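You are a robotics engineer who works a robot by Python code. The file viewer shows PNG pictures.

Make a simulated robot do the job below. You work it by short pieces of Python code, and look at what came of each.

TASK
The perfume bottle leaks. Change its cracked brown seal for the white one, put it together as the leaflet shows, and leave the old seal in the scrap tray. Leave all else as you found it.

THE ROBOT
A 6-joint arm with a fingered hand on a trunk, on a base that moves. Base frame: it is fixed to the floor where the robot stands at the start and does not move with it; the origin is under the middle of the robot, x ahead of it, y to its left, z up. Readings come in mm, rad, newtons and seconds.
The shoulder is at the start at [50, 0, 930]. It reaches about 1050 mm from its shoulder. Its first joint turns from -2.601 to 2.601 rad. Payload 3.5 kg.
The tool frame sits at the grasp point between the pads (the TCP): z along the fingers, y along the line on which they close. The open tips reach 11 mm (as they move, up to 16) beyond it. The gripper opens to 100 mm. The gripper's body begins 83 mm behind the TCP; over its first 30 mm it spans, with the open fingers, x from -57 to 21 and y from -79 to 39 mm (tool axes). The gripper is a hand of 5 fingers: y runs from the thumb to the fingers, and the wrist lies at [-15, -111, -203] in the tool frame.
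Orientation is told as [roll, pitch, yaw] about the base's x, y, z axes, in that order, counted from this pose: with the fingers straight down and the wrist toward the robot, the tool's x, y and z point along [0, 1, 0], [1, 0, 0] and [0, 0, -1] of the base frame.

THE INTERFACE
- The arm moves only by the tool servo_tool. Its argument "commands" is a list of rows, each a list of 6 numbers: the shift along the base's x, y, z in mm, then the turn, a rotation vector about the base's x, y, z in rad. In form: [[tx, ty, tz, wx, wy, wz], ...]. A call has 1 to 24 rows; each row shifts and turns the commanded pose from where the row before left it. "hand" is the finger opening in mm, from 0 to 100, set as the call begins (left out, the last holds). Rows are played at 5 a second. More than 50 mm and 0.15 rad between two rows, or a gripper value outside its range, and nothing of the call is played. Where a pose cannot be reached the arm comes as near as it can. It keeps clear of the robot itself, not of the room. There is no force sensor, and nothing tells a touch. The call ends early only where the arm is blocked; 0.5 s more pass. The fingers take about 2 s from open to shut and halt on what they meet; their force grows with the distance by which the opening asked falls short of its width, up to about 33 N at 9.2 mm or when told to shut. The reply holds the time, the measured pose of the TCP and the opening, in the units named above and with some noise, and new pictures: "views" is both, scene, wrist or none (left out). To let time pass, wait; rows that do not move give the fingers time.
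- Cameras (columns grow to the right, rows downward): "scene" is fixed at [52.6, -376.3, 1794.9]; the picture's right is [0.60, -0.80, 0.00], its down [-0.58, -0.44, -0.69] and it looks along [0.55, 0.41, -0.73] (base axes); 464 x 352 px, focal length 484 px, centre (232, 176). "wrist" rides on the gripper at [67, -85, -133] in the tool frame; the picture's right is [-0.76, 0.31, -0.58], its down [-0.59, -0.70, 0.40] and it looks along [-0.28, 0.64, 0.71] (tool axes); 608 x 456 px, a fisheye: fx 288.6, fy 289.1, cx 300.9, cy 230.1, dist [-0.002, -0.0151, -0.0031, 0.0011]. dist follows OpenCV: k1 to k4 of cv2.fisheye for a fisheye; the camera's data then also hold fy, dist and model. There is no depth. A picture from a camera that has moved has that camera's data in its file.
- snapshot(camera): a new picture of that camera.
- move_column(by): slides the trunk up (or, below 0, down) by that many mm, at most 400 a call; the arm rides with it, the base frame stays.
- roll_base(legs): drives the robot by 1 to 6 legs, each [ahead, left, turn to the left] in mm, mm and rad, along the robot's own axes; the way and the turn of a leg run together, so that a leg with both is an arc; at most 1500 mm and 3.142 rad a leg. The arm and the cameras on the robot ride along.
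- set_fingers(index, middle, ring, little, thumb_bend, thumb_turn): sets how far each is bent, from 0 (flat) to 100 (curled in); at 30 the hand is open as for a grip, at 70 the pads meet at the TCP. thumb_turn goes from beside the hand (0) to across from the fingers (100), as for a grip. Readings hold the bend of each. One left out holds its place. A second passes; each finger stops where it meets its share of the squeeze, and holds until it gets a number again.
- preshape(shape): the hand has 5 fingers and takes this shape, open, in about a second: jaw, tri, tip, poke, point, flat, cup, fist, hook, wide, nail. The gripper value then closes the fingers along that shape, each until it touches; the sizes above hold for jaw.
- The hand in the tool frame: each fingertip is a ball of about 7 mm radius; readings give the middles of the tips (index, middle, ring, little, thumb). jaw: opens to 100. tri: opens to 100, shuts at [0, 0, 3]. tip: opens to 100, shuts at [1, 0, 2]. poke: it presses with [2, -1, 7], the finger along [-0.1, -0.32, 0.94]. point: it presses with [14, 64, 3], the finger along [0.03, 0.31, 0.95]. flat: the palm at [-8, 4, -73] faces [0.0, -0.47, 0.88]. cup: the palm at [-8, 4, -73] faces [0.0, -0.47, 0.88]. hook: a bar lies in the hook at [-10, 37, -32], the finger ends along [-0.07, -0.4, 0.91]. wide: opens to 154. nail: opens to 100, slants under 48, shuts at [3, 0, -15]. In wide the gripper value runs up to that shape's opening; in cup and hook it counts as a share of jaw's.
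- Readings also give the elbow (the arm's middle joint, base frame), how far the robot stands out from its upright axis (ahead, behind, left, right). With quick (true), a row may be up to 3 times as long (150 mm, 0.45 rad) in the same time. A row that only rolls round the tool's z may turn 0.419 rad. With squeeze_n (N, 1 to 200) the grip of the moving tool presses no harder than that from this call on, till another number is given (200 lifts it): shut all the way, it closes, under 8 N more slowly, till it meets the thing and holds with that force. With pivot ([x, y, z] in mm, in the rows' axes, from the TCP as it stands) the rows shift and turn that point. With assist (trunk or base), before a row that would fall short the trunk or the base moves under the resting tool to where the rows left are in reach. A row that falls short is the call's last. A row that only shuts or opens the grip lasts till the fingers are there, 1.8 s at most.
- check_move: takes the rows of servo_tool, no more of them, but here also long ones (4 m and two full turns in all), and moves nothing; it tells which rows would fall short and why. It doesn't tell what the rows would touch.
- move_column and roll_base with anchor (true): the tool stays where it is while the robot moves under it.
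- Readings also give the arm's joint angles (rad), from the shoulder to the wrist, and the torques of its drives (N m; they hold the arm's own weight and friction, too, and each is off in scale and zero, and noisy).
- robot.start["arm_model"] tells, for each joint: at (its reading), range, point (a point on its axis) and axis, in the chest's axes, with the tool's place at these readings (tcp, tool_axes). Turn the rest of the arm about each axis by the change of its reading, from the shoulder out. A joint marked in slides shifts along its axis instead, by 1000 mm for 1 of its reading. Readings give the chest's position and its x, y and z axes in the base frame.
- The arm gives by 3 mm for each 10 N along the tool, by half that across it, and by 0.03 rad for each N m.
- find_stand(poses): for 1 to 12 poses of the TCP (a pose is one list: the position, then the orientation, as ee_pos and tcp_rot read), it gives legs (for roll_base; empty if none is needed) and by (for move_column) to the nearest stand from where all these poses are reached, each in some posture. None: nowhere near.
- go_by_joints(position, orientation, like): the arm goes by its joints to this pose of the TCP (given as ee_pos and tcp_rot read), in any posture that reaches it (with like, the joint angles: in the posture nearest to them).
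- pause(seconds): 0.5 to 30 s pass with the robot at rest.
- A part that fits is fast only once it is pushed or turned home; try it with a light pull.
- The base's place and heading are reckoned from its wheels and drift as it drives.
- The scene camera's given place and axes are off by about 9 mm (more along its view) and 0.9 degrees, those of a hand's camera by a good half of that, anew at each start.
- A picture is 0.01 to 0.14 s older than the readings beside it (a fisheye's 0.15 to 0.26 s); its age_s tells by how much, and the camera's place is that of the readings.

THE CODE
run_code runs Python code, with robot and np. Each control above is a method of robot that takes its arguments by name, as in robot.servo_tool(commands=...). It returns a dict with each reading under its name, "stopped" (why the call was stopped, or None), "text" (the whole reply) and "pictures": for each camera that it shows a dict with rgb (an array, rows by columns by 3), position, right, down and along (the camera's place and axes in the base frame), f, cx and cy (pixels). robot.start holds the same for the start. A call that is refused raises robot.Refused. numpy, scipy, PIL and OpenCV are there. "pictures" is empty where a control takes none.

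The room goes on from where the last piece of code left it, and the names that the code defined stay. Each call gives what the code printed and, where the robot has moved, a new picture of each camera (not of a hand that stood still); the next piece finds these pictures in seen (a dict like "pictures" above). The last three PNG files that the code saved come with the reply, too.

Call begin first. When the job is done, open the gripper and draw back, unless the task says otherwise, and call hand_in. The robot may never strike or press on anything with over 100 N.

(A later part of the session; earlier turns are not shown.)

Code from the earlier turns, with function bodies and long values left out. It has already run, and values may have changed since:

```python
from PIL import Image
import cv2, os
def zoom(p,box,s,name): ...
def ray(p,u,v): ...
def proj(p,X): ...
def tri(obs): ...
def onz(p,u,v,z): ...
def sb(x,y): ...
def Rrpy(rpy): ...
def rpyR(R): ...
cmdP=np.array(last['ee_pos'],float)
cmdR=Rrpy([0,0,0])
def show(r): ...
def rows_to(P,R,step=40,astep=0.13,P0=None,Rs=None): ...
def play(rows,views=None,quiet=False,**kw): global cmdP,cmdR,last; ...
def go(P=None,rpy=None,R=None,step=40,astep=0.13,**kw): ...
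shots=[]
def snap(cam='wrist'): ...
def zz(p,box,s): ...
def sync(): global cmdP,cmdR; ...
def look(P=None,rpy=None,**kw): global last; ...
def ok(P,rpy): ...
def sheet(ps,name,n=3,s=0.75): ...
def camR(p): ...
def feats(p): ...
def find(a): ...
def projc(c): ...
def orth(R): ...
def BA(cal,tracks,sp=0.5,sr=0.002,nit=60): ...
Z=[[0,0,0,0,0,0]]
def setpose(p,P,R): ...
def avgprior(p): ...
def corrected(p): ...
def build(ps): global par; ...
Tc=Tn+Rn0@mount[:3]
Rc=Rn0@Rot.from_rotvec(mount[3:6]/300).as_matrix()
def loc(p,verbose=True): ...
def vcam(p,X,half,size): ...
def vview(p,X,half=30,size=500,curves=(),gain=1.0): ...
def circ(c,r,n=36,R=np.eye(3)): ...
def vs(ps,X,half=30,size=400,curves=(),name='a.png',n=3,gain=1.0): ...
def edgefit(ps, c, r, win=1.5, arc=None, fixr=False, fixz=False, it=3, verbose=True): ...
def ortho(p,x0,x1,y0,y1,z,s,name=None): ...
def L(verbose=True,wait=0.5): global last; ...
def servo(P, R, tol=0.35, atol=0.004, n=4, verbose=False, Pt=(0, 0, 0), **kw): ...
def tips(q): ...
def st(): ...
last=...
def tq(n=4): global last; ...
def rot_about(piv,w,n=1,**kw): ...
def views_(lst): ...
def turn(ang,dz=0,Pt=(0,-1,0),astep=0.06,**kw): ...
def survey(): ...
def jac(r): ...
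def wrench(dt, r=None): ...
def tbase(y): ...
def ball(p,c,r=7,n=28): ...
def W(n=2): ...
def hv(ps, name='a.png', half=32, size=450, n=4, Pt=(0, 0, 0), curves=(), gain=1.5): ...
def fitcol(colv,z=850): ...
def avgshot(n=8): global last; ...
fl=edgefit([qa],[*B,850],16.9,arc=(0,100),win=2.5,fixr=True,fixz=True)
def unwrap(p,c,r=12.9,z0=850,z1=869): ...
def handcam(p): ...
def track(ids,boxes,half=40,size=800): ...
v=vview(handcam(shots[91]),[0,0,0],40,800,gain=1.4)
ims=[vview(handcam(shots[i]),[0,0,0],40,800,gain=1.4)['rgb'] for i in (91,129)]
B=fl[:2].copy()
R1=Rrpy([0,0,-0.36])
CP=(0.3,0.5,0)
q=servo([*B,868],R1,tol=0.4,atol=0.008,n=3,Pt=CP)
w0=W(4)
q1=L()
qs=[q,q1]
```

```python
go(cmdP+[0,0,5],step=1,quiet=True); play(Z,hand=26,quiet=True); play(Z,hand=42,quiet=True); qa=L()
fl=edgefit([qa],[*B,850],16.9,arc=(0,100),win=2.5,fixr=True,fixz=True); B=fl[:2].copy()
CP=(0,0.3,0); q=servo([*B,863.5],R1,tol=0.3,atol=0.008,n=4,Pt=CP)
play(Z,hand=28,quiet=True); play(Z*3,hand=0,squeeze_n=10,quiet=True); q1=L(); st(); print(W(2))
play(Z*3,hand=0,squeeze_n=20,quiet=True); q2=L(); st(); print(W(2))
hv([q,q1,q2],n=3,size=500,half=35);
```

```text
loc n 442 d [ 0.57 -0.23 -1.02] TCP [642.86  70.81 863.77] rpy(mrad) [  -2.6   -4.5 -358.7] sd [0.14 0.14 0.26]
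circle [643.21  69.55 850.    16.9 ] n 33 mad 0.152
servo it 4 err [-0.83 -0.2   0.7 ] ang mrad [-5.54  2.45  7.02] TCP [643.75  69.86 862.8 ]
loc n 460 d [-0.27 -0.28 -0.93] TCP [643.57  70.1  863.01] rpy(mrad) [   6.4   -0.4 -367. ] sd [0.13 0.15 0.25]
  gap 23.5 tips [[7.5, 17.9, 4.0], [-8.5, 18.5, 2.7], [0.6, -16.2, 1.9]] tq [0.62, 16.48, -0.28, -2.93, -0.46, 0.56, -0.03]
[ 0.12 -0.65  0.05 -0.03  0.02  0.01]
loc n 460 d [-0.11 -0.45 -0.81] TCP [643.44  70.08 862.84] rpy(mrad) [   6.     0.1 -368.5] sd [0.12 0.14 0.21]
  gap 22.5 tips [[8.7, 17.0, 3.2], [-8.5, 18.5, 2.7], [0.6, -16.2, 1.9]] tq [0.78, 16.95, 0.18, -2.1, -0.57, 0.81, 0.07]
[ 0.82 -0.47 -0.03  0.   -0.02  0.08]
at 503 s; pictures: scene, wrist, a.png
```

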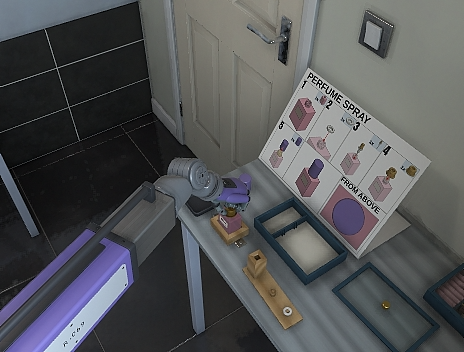

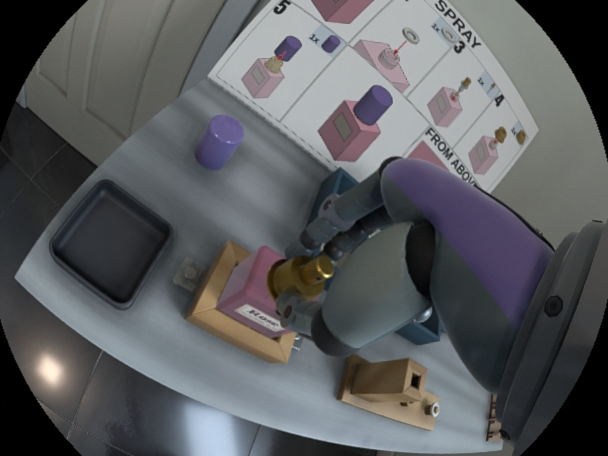

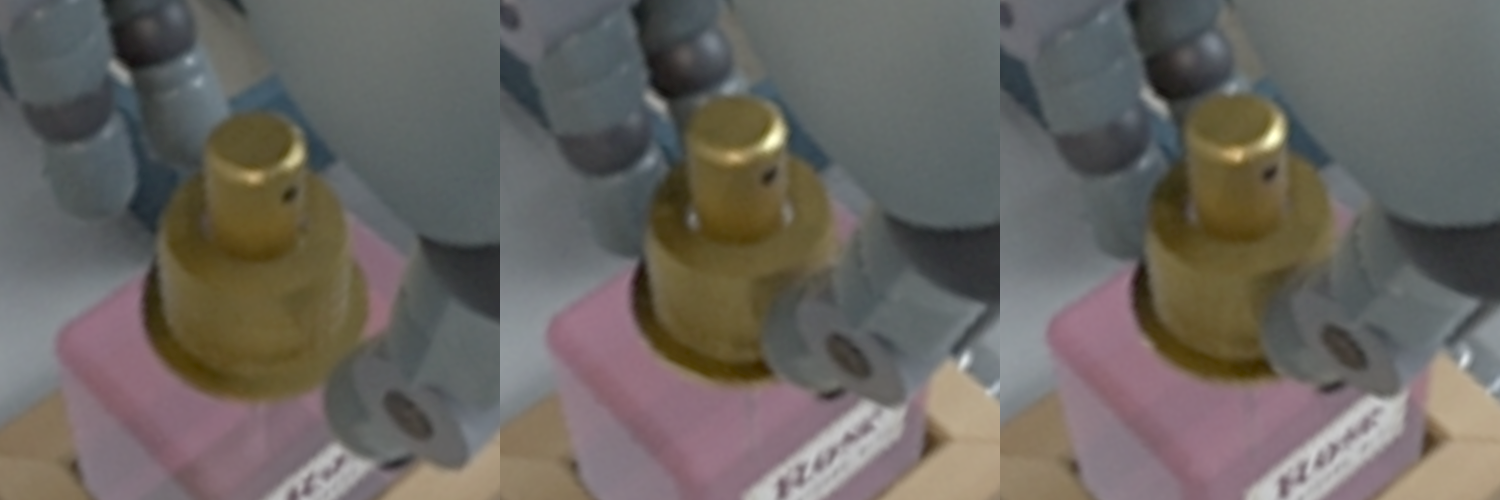

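```python
go(cmdP-cmdR[:,1]*2.3,step=1,quiet=True); CP=(0,2.3,0)
play(Z*3,hand=0,squeeze_n=200,quiet=True); st(); w=W(2); print(w); qs=[snap()]; st()
i0=len(shots)-1
for i in range(14):
    if np.hypot(*w[:2])>3.5 or abs(last['fingertips'][4][0])>5: break
    turn(0.025,0,Pt=CP,astep=0.025,quiet=True); w=W(2); qs.append(snap()); print(i,w); st()
hv(qs,n=5,size=360,half=40);
```

```text
gap 18.0 tips [[12.9, 13.6, 3.6], [-13.3, 16.6, 2.8], [-1.1, -13.6, 1.6]] tq [0.9, 16.98, -0.42, -3.85, -0.39, 0.54, -0.05]
[-0.9  -0.45 -0.04  0.04  0.01  0.08]
  gap 16.6 tips [[8.9, 13.0, 4.0], [-5.5, 19.5, 3.8], [-2.5, -13.9, 1.9]] tq [2.28, 14.99, -0.43, -4.35, -0.44, 0.13, -0.17]
0 [-14.72   5.35  -4.19   0.01  -0.09  -0.03]
  gap 1.5 tips [[8.3, 9.7, 2.9], [-9.0, 5.7, 0.7], [9.9, 7.0, -3.8]] tq [-4.79, 9.19, -0.38, -17.73, 1.35, -2.22, -0.15]
at 508 s; pictures: scene, wrist, a.png
```

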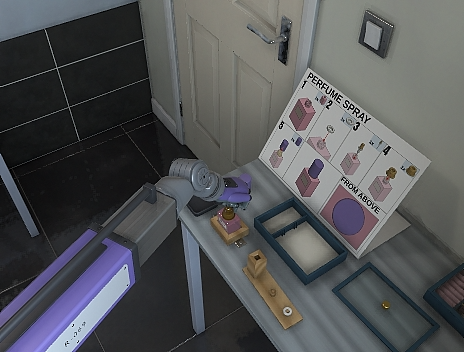

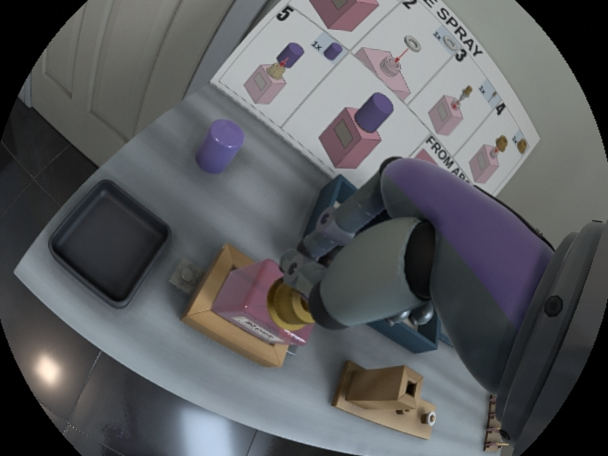

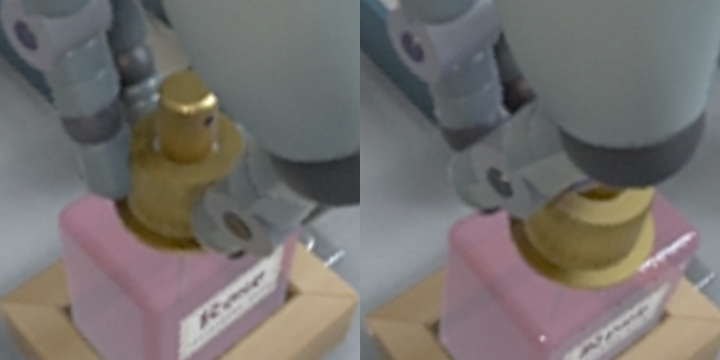

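```python
for i in range(5):
    go(cmdP+[4,0,0.3],step=1,quiet=True); print(i,W(0))
go(cmdP+[18,12,2],step=1.2,quiet=True); print(W()); st()
go(cmdP+[0,0,50],step=10,quiet=True); play(Z,hand=80,quiet=True)
B=np.array([643.6,69.3]); colv=survey(); fl,pt=fitcol(colv)
pk=vs(colv,[643,69,850],half=50,size=500,n=4,curves=[circ(fl[:3],fl[3]),circ(pt[:3],pt[3])]);
```

```text
0 [-11.17   5.58  -1.05  -0.02   0.03  -0.15]
1 [-7.44  5.46  0.71 -0.02 -0.05 -0.09]
2 [-5.64  5.5   2.51 -0.03  0.02 -0.09]
3 [-4.21  3.11  2.99  0.01  0.05 -0.02]
4 [-2.73 -0.07  0.25  0.12 -0.06  0.12]
[ 0.04 -0.01  0.76  0.    0.1  -0.05]
  gap 0.1 tips [[9.2, 4.0, 0.1], [-10.6, -10.7, -5.6], [0.1, 11.3, -4.2]] tq [0.59, 17.16, -0.13, -2.46, -0.35, 0.59, -0.01]
loc n 541 d [-0.44 -0.09 -0.28] TCP [598.71  39.44 914.84] rpy(mrad) [   5.4    4.8 -500. ] sd [0.14 0.13 0.24]
loc n 566 d [ 0.7  -0.28 -0.31] TCP [629.64   9.9  909.89] rpy(mrad) [-3.8 -0.8 -0.3] sd [0.08 0.12 0.16]
loc n 476 d [-0.15 -0.54 -1.36] TCP [658.52  48.67 916.49] rpy(mrad) [-3.5 -1.  -0.3] sd [0.11 0.13 0.21]
loc n 300 d [ 0.71 -0.37 -0.41] TCP [679.44  19.4  914.79] rpy(mrad) [  2.3   4.5 602.5] sd [0.12 0.14 0.22]
circle [643.83  69.16 850.94  16.9 ] n 132 mad 0.161
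circle [643.59  69.12 884.15   6.3 ] n 132 mad 0.195
at 529 s; pictures: scene, wrist, a.png
```

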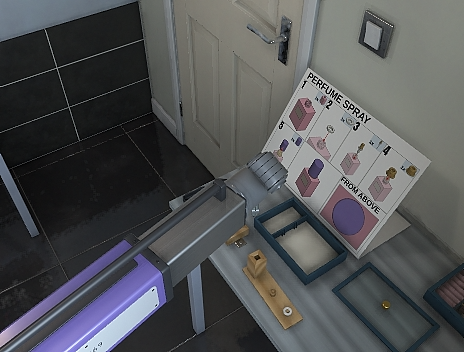

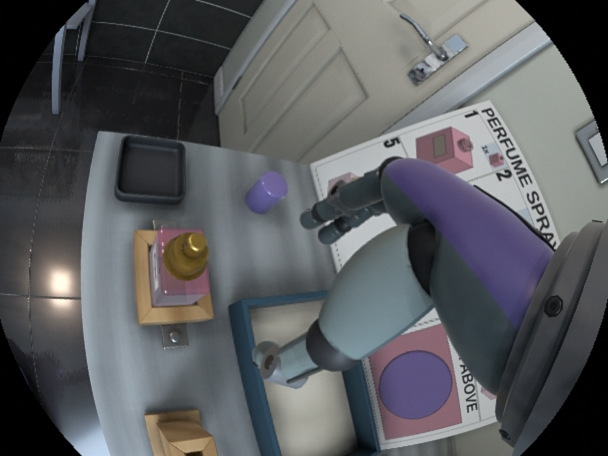

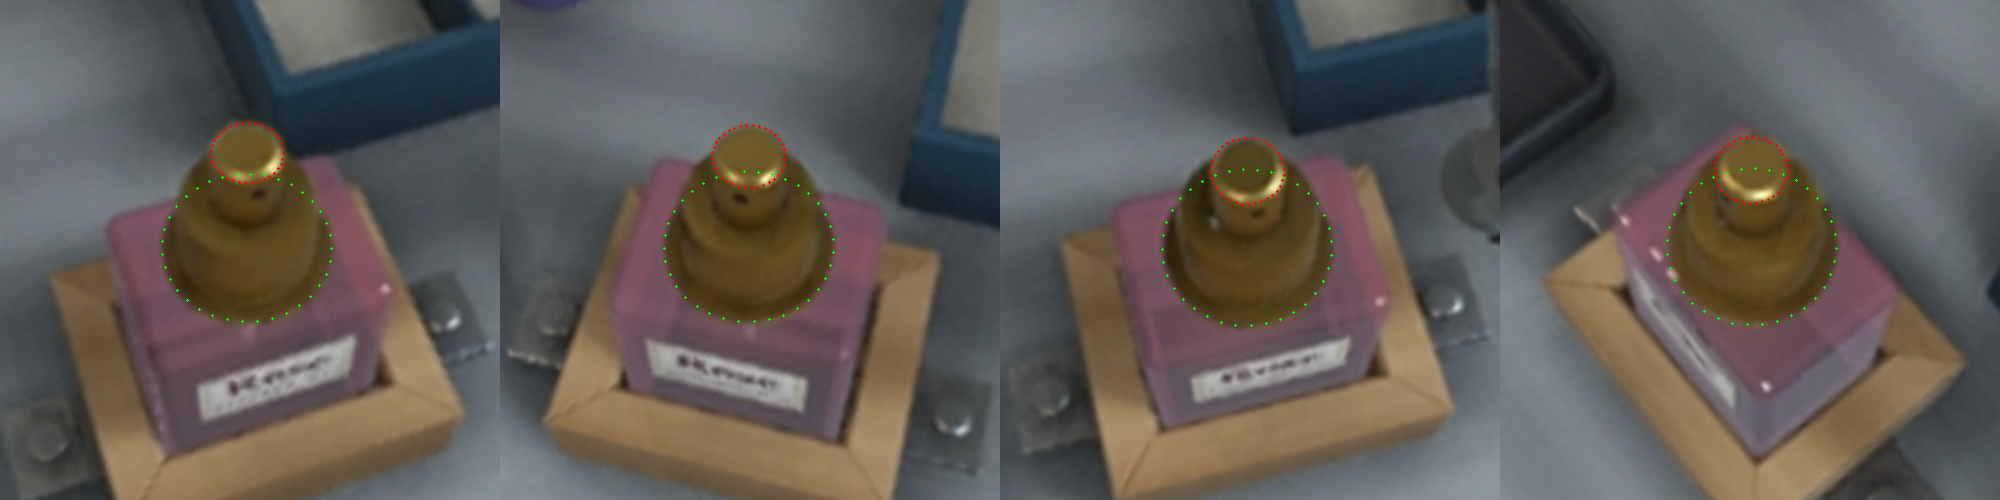

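```python
B=fl[:2].copy(); R1=Rrpy([0,0,-0.6]); CP=(-0.3,0.5,0)
go([*B,912],R=R1,quiet=True,hand=44); go([*B,866],step=8,quiet=True)
q=servo([*B,864],R1,tol=0.4,atol=0.008,n=3,Pt=CP); print(W(8))
play(Z,hand=28,quiet=True,squeeze_n=10); play(Z*3,hand=0,squeeze_n=10,quiet=True); q1=L(); st(); print(W(8))
qs=[q,q1]
for i in range(8):
    turn(0.04,0,Pt=CP,astep=0.04,quiet=True); w=W(8); qs.append(snap()); print(i,w); st()
    if np.hypot(*w[:2])>3 or abs(last['fingertips'][4][0])>4: break
hv(qs,n=5,size=360,half=40);
```

```text
servo it 3 err [-0.24  0.67  0.33] ang mrad [-0.81 -0.76  1.47] TCP [643.84  69.02 863.67]
[-0.06  0.    0.09 -0.03  0.02 -0.01]
loc n 383 d [ 0.28 -0.15 -0.77] TCP [643.51  69.41 863.8 ] rpy(mrad) [  -0.2    1.6 -600.7] sd [0.18 0.14 0.28]
  gap 17.8 tips [[9.2, 16.1, 4.3], [-8.9, 16.3, 4.6], [0.7, -17.7, 3.2]] tq [-0.01, 17.29, -0.33, -3.37, -0.58, 0.55, 0.0]
[ 0.2   0.06  0.84 -0.03 -0.01 -0.02]
0 [-0.47  0.14  0.08 -0.01 -0.    0.02]
  gap 17.0 tips [[8.2, 15.0, 4.1], [-9.3, 14.8, 2.0], [0.7, -19.6, 3.4]] tq [0.26, 16.33, 0.05, -3.22, -0.49, 0.39, -0.09]
1 [ 0.48  0.41  1.84 -0.02 -0.01  0.04]
  gap 16.6 tips [[9.1, 15.4, 4.2], [-9.3, 14.5, 3.9], [0.7, -19.6, 3.4]] tq [-0.19, 17.82, -0.62, -2.72, -0.58, 0.83, -0.06]
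2 [ 0.1   0.53  0.31 -0.02 -0.02  0.05]
  gap 17.5 tips [[7.7, 14.3, 3.7], [-9.3, 14.5, 3.9], [0.7, -19.6, 3.4]] tq [0.59, 16.15, -0.05, -3.16, -0.47, 0.55, -0.08]
3 [-0.31  0.13  0.25 -0.01  0.    0.12]
  gap 16.8 tips [[7.8, 15.2, 3.1], [-8.7, 15.5, 4.8], [-0.6, -17.9, 3.5]] tq [0.41, 16.23, 0.13, -3.75, -0.47, 0.53, -0.09]
4 [-0.48  0.47 -0.05 -0.    0.02  0.18]
  gap 16.8 tips [[7.8, 15.2, 3.1], [-9.1, 16.3, 4.5], [-0.6, -17.9, 3.5]] tq [-0.24, 16.21, -0.32, -3.38, -0.32, 0.52, -0.13]
5 [ 0.72 -1.35  0.24  0.    0.02  0.2 ]
  gap 16.9 tips [[7.8, 15.2, 3.1], [-9.5, 15.7, 3.6], [-0.7, -18.4, 2.7]] tq [1.56, 16.35, -0.15, -2.35, -0.64, 0.72, -0.17]
6 [ 0.23  0.29  0.05 -0.01 -0.    0.22]
  gap 16.9 tips [[7.8, 15.2, 3.1], [-7.5, 15.7, 4.0], [-0.2, -19.2, 2.5]] tq [-0.1, 16.61, -0.3, -2.84, -0.26, 0.83, -0.15]
7 [-0.66 -1.06  0.06  0.02  0.02  0.22]
  gap 17.0 tips [[7.8, 15.2, 3.1], [-9.7, 16.6, 3.6], [-0.2, -19.2, 2.5]] tq [1.4, 16.07, -0.16, -4.09, -0.48, 0.46, -0.19]
at 585 s; pictures: scene, wrist, a.png
```

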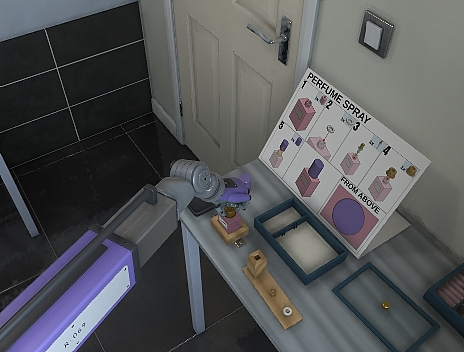

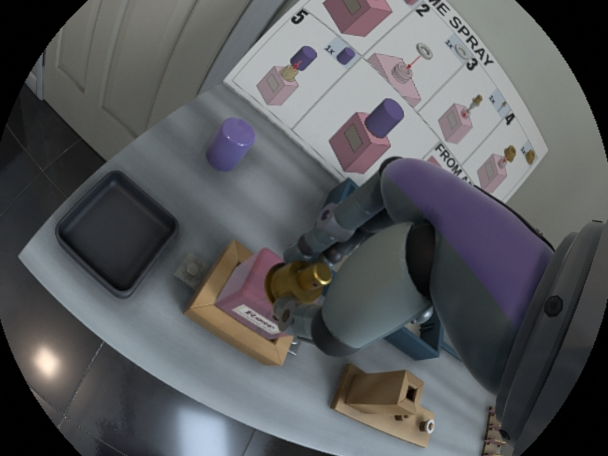

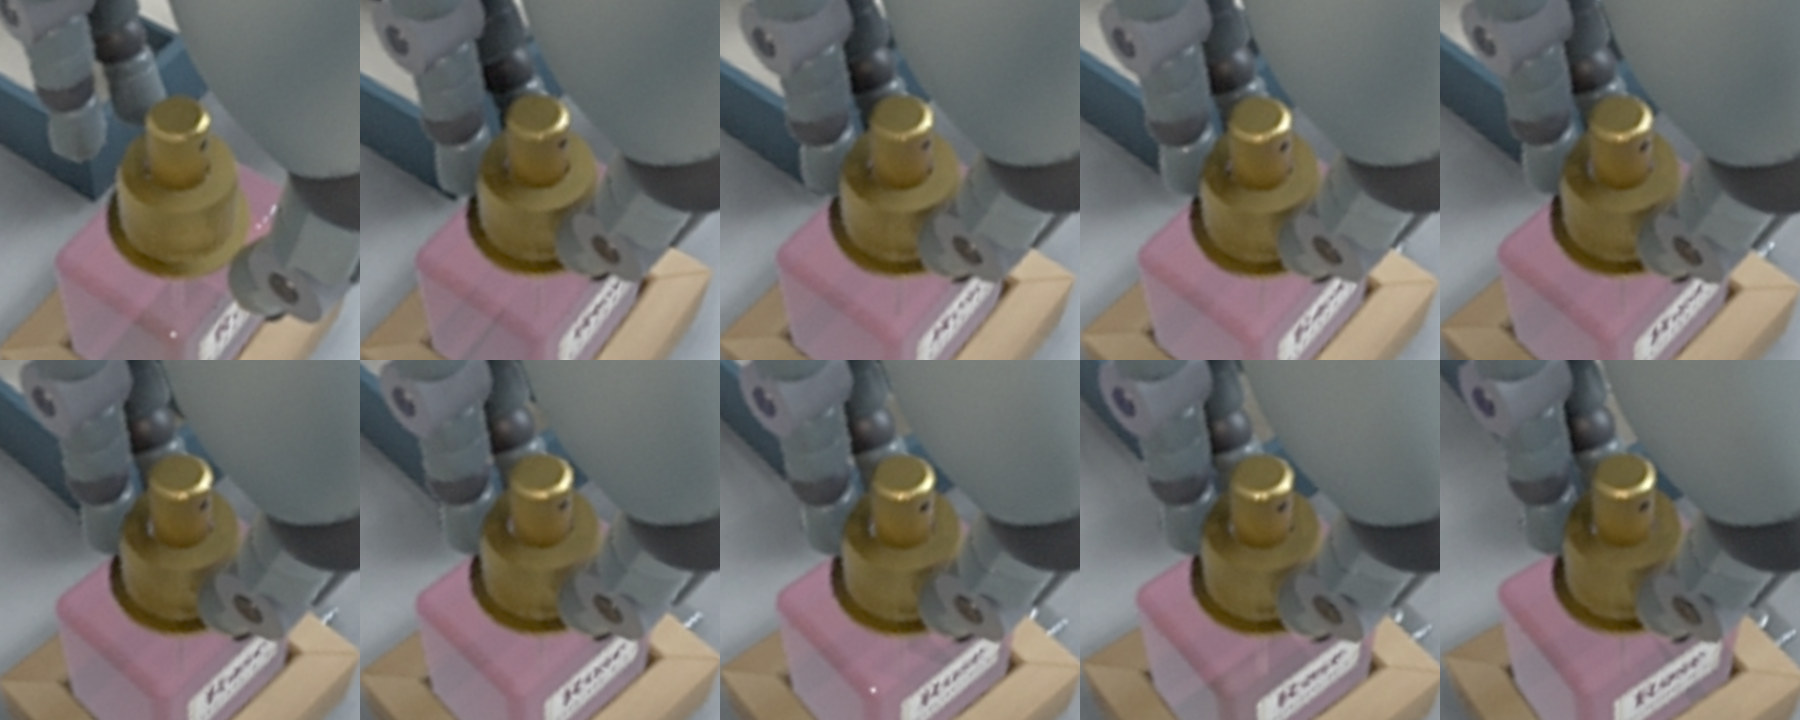

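```python
qs=[qs[-1]]
for i in range(9):
    turn(0.05,0.02,Pt=CP,astep=0.025,quiet=True); w=W(4); qs.append(snap()); print(i,w); st()
    if np.hypot(*w[:2])>3 or abs(last['fingertips'][4][0])>4: break
hv(qs,n=5,size=360,half=40);
```

```text
0 [ 0.38 -1.93 -0.87  0.   -0.    0.13]
  gap 18.8 tips [[8.5, 15.5, 2.9], [-7.7, 17.3, 3.7], [-0.4, -18.4, 2.6]] tq [1.39, 15.35, -0.5, -3.4, -0.59, 0.49, -0.14]
1 [ 0.4  -1.27 -0.12  0.03 -0.02  0.15]
  gap 19.1 tips [[7.2, 13.5, 2.9], [-9.4, 16.9, 4.2], [-0.4, -18.3, 2.5]] tq [1.68, 16.25, -0.52, -3.48, -0.47, 0.69, -0.11]
2 [ 0.58 -0.66  0.13 -0.02  0.01  0.08]
  gap 19.0 tips [[8.6, 14.5, 3.5], [-9.4, 16.9, 4.2], [-0.4, -18.3, 2.5]] tq [0.76, 16.53, -0.18, -2.65, -0.4, 0.75, -0.05]
3 [ 1.88 -1.94 -0.15  0.03  0.01  0.16]
  gap 19.1 tips [[8.1, 14.1, 3.2], [-9.0, 16.4, 3.9], [1.2, -18.0, 3.1]] tq [1.62, 16.82, -0.01, -1.4, -0.53, 0.89, -0.18]
4 [ 0.56 -0.78 -0.07 -0.   -0.03  0.18]
  gap 19.1 tips [[8.1, 14.1, 3.2], [-9.0, 16.4, 3.9], [1.2, -18.0, 3.1]] tq [1.03, 15.98, -0.37, -2.73, -0.28, 0.78, -0.14]
5 [ 0.85 -0.24 -0.02 -0.01  0.    0.1 ]
  gap 18.8 tips [[9.9, 13.9, 4.0], [-9.0, 16.4, 3.9], [-0.8, -18.1, 3.7]] tq [0.3, 16.65, -0.35, -3.08, -0.11, 0.81, -0.11]
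6 [ 0.81 -0.81 -1.12 -0.01 -0.01  0.05]
  gap 18.7 tips [[9.3, 14.2, 3.5], [-9.0, 16.4, 3.9], [-0.5, -17.9, 3.3]] tq [1.26, 15.52, 0.0, -2.54, -0.19, 0.74, -0.09]
7 [ 0.48 -0.22  0.32 -0.01 -0.    0.12]
  gap 18.6 tips [[9.3, 14.2, 3.5], [-9.0, 16.4, 3.9], [1.7, -17.9, 3.1]] tq [0.36, 16.49, -0.67, -2.98, 0.04, 0.82, -0.06]
8 [ 0.36 -1.18 -0.17 -0.01 -0.01  0.22]
  gap 17.1 tips [[9.3, 14.2, 3.5], [-8.6, 16.1, 3.9], [0.1, -18.7, 3.1]] tq [0.92, 16.29, -0.71, -2.76, -0.19, 0.71, -0.24]
at 610 s; pictures: scene, wrist, a.png
```

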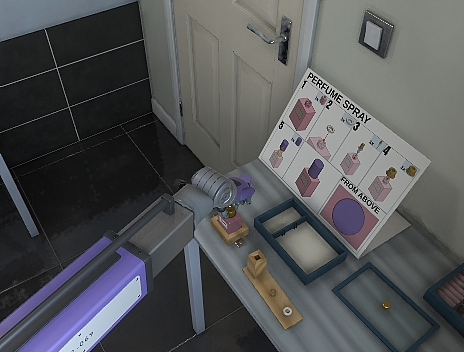

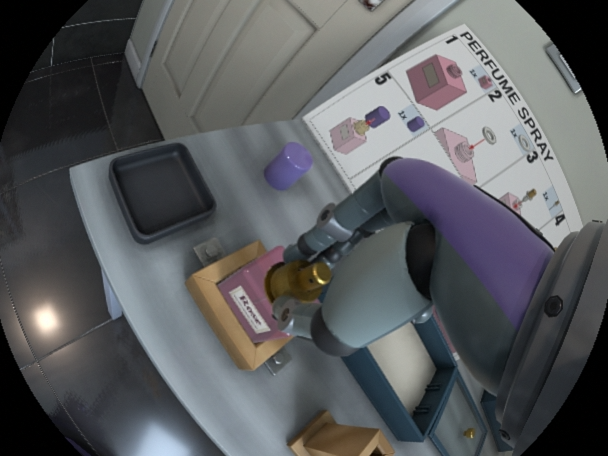

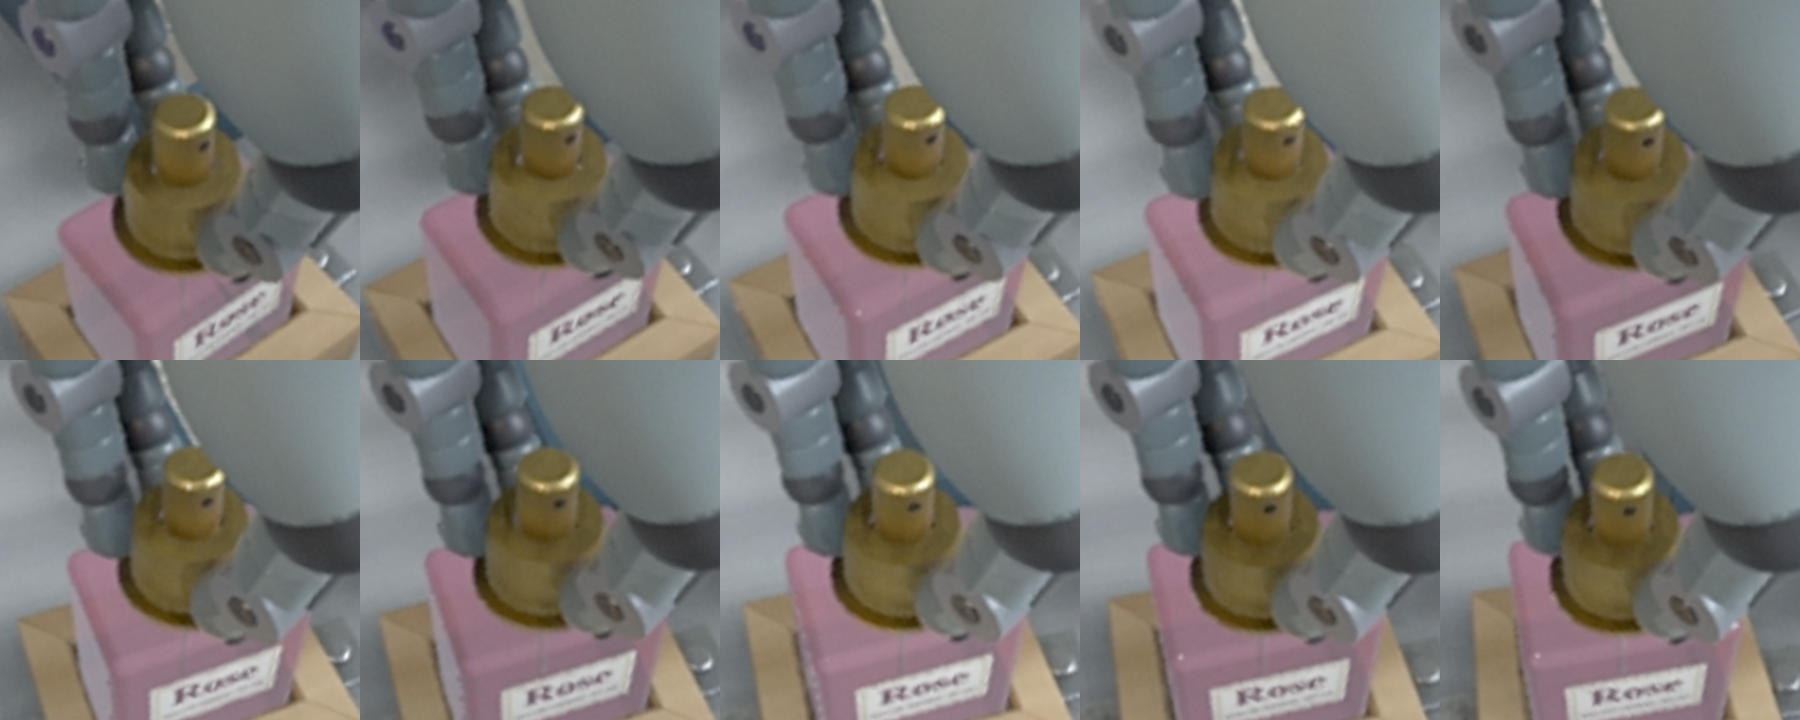

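```python
qs=[qs[-1]]
for i in range(14):
    turn(0.1,0.04,Pt=CP,astep=0.025,quiet=True); w=W(3); qs.append(snap()); print(i,w,last['fingertips'][4])
    if np.hypot(*w[:2])>3.5 or abs(last['fingertips'][4][0])>4: break
hv(qs,n=5,size=360,half=40,name='b.png');
play(Z,hand=26,quiet=True); play(Z,hand=46,quiet=True); go(cmdP+[0,0,48],step=10,quiet=True); play(Z,hand=80,quiet=True)
colv=survey(); fl,pt=fitcol(colv); print('pump top - flange',pt[2]-fl[2])
pk=vs(colv,[643,69,860],half=35,size=500,n=4,curves=[circ(fl[:3],fl[3]),circ(pt[:3],pt[3])]);
```

```text
0 [-0.31  0.87  0.03 -0.04 -0.01  0.22] [0.1, -18.7, 3.1]
1 [-1.62  2.27 -1.33 -0.03 -0.01  0.09] [-2.2, -18.0, 2.7]
2 [-1.3   2.22 -2.89 -0.04 -0.02  0.03] [0.0, -17.8, 2.9]
3 [-1.24  1.31 -0.97 -0.04 -0.03  0.07] [1.4, -17.8, 2.9]
4 [-0.22  0.69 -0.24 -0.03  0.    0.11] [0.9, -18.3, 3.3]
5 [-1.03  1.29 -0.7  -0.    0.01  0.09] [-3.6, -18.6, 3.0]
6 [-1.41  2.11 -2.71 -0.05 -0.01  0.02] [-0.3, -18.6, 2.0]
7 [-0.9   1.05 -2.61 -0.02 -0.02  0.04] [0.5, -19.0, 3.4]
8 [-1.99 -0.38 -3.05 -0.   -0.03  0.15] [-3.0, -17.1, 2.9]
9 [-4.95  0.87 -1.34  0.01 -0.06  0.07] [-1.0, -16.0, 2.2]
loc n 512 d [ 0.14  0.08 -0.46] TCP [598.36  40.76 914.3 ] rpy(mrad) [   5.1    2.  -500.2] sd [0.13 0.13 0.25]
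loc n 564 d [-0.56  0.19 -0.25] TCP [629.     9.99 910.26] rpy(mrad) [-0.2  3.3 -0.2] sd [0.08 0.12 0.17]
loc n 494 d [-0.68 -0.56 -0.43] TCP [657.86  49.87 916.42] rpy(mrad) [-0.5  2.9 -0.5] sd [0.1  0.11 0.17]
loc n 298 d [-0.66  0.56 -0.63] TCP [680.31  20.51 912.59] rpy(mrad) [ -1.7  -2.4 599.4] sd [0.11 0.17 0.24]
circle [644.06  68.71 850.24  16.9 ] n 132 mad 0.159
circle [643.87  68.67 883.55   6.3 ] n 132 mad 0.313
pump top - flange 33.31265817201074
at 650 s; pictures: scene, wrist, b.png, a.png
```

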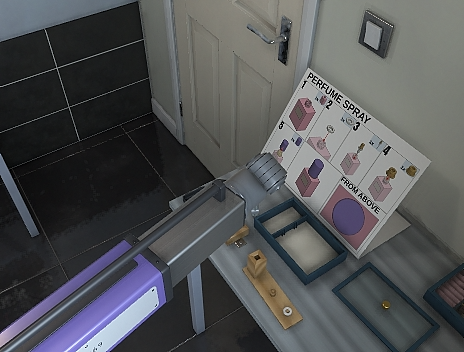

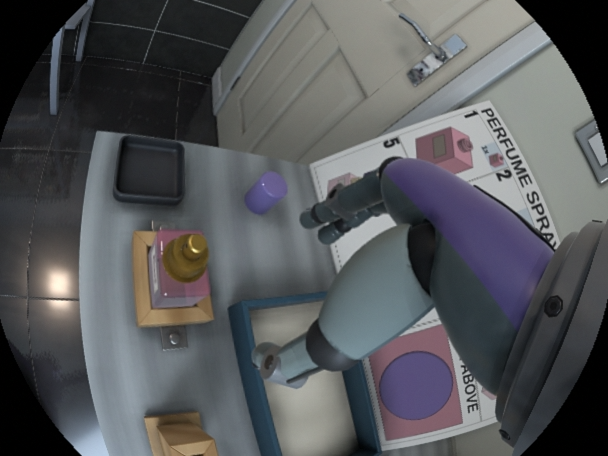

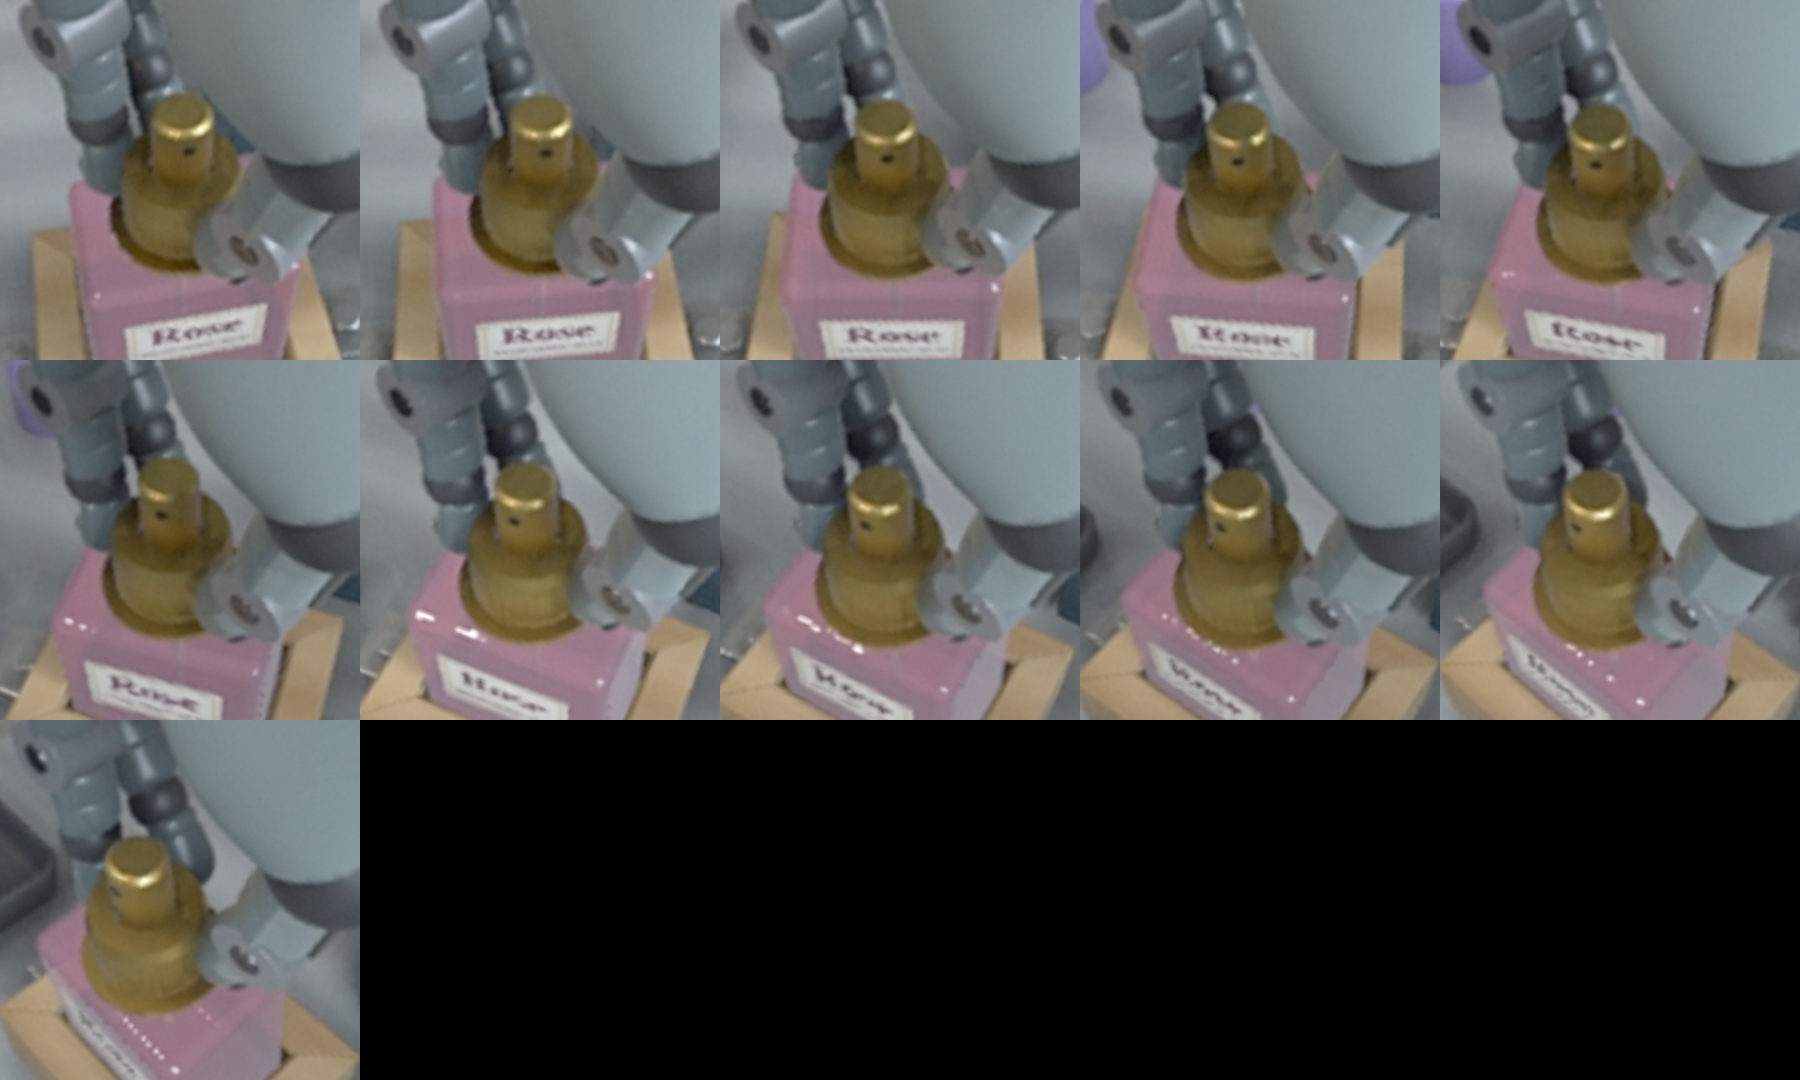

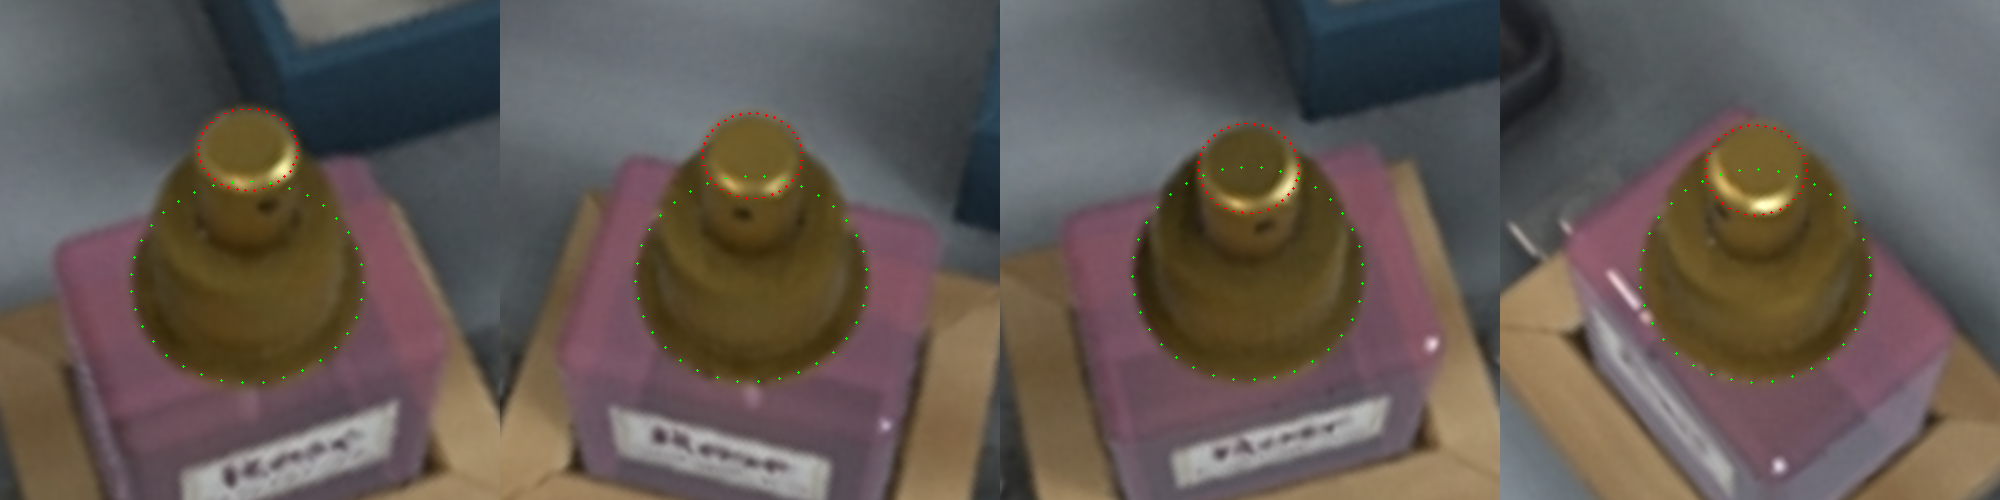

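```python
last=robot.preshape(shape='tip'); play(Z,hand=44,quiet=True); st()
B=fl[:2].copy(); R1=Rrpy([0,0,-0.6]); CP=(0.2,0,0)
go([*B,912],R=R1,quiet=True); go([*B,866],step=8,quiet=True)
q=servo([*B,863.5],R1,tol=0.4,atol=0.008,n=3,Pt=CP); print(W(3)); st()
play(Z,hand=32,quiet=True,squeeze_n=200); play(Z*2,hand=20,quiet=True); q1=L(); st(); print(W(3))
play(Z*2,hand=11,quiet=True); q2=L(); st(); print(W(3)); st()
hv([q,q1,q2],n=3,size=550,half=40);
```

```text
gap 47.7 tips [[0.5, 28.5, 3.8], [-7.8, -12.0, -31.8], [0.2, -29.9, 2.8]] tq [0.33, 18.18, -0.6, -0.89, 0.44, 0.46, 0.01]
servo it 3 err [-0.93 -0.02  0.11] ang mrad [-2.18 -1.08 -5.49] TCP [644.87  68.56 863.39]
[ 0.1  -0.31  0.1   0.03 -0.01 -0.02]
  gap 43.7 tips [[0.5, 28.5, 3.8], [-7.8, -12.0, -31.8], [0.2, -29.9, 2.8]] tq [1.24, 16.53, -0.35, -3.26, -0.59, 0.49, 0.09]
loc n 381 d [0.55 0.85 0.19] TCP [644.61  69.03 863.68] rpy(mrad) [   1.5    2.5 -592.1] sd [0.19 0.16 0.24]
  gap 25.4 tips [[0.6, 17.2, 3.5], [-7.3, -15.4, -48.8], [-0.8, -19.0, 2.0]] tq [1.02, 16.6, -0.5, -2.77, -0.66, 0.44, 0.02]
[ 0.67 -1.19 -0.18  0.    0.02 -0.06]
loc n 410 d [ 0.19 -0.28 -0.35] TCP [644.41  68.98 863.94] rpy(mrad) [   1.5    3.6 -590.5] sd [0.18 0.14 0.22]
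  gap 19.4 tips [[0.2, 17.1, 2.9], [-7.7, -15.5, -48.9], [-0.2, -17.2, 2.3]] tq [2.47, 16.76, -0.12, -1.99, -0.78, 0.34, 0.05]
[ 0.86 -1.98 -0.78 -0.   -0.03 -0.17]
  gap 19.3 tips [[0.2, 17.1, 2.9], [-7.7, -15.5, -48.9], [-0.2, -17.2, 2.3]] tq [1.75, 16.03, 0.03, -2.51, -0.91, 0.32, 0.11]
at 670 s; pictures: scene, wrist, a.png
```

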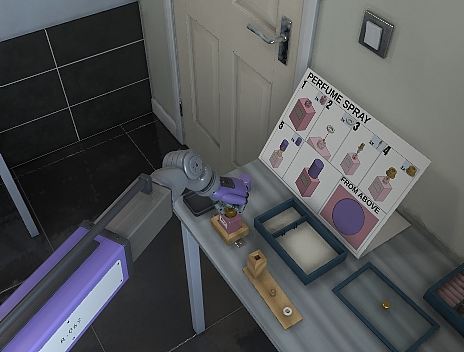

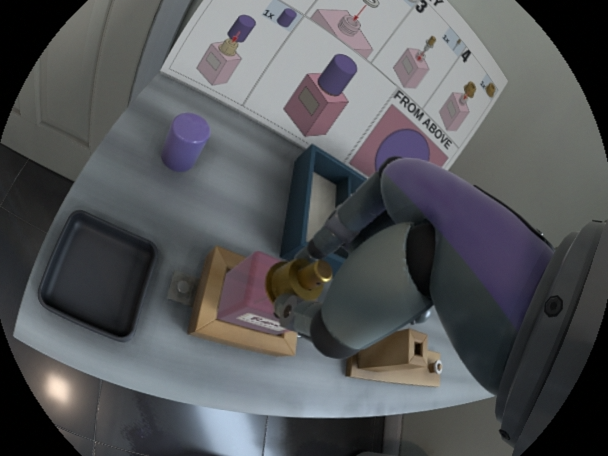

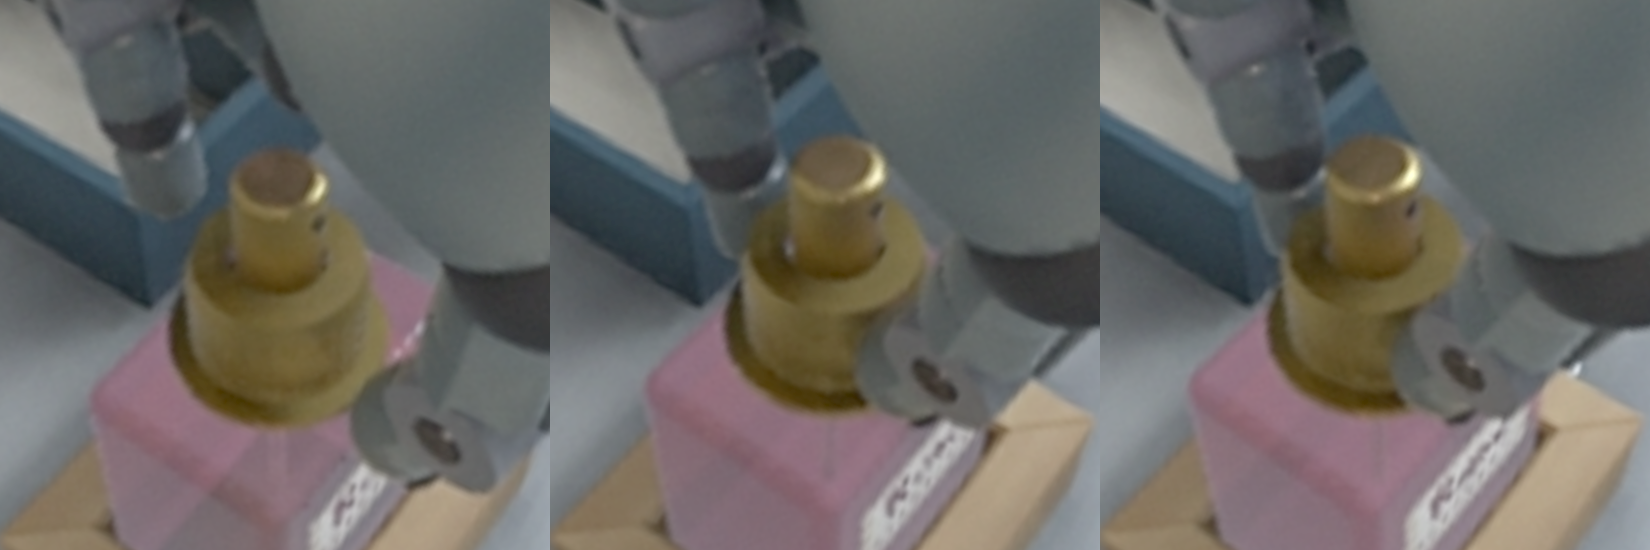

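```python
qs=[q2]; CP=(-0.5,0.5,0)
for i in range(14):
    turn(0.03,0,Pt=CP,astep=0.03,quiet=True); w=W(3); qs.append(snap()); print(i,w,last['finger_gap'],last['fingertips'][0],last['fingertips'][4])
    if np.hypot(*w[:2])>4 or abs(last['fingertips'][4][0])>5 or abs(last['fingertips'][0][0])>5: break
hv(qs,n=5,size=360,half=40);
```

```text
0 [ 1.22 -0.94 -0.13 -0.02 -0.   -0.12] 19.3 [0.2, 17.1, 2.9] [0.4, -16.9, 2.2]
1 [ 1.21 -1.51  0.15  0.   -0.   -0.1 ] 19.3 [0.2, 17.1, 2.9] [1.1, -17.2, 1.7]
2 [ 0.14 -0.8   0.1  -0.01  0.02 -0.02] 19.3 [0.2, 17.1, 2.9] [2.3, -17.4, 1.7]
3 [ 0.12 -0.24  0.54 -0.03  0.    0.01] 19.4 [0.2, 17.1, 2.9] [1.2, -17.6, 2.8]
4 [ 0.48 -1.23 -0.31 -0.02  0.02  0.06] 19.6 [0.2, 17.1, 2.9] [1.2, -17.6, 2.8]
5 [ 1.48 -1.43  0.65 -0.01  0.04  0.12] 19.1 [-0.7, 17.3, 3.2] [2.1, -16.7, 2.1]
6 [ 0.58  0.13  0.38 -0.07 -0.01  0.1 ] 19.3 [-0.4, 17.1, 3.1] [0.1, -17.1, 2.7]
7 [ 1.01 -0.63  0.35 -0.02 -0.02  0.21] 19.3 [-0.4, 17.1, 3.1] [1.5, -16.8, 1.7]
8 [ 1.79  0.04  0.17 -0.04  0.01  0.27] 19.3 [-0.4, 17.1, 3.1] [1.5, -16.6, 2.0]
9 [ 1.75 -1.03  0.33  0.01  0.03  0.35] 19.3 [-0.4, 17.1, 3.1] [1.5, -16.6, 2.0]
10 [ 1.65 -1.34  0.18  0.02  0.01  0.39] 19.4 [0.9, 15.3, 3.1] [0.8, -17.8, 2.9]
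11 [ 1.39 -0.85 -1.53 -0.03  0.03  0.35] 19.4 [0.9, 15.3, 3.1] [0.8, -17.8, 2.9]
12 [ 0.78 -7.32 -3.65  0.06 -0.01 -0.01] 11.5 [2.0, 11.7, 2.9] [-1.6, -15.1, 1.4]
at 697 s; pictures: scene, wrist, a.png
```

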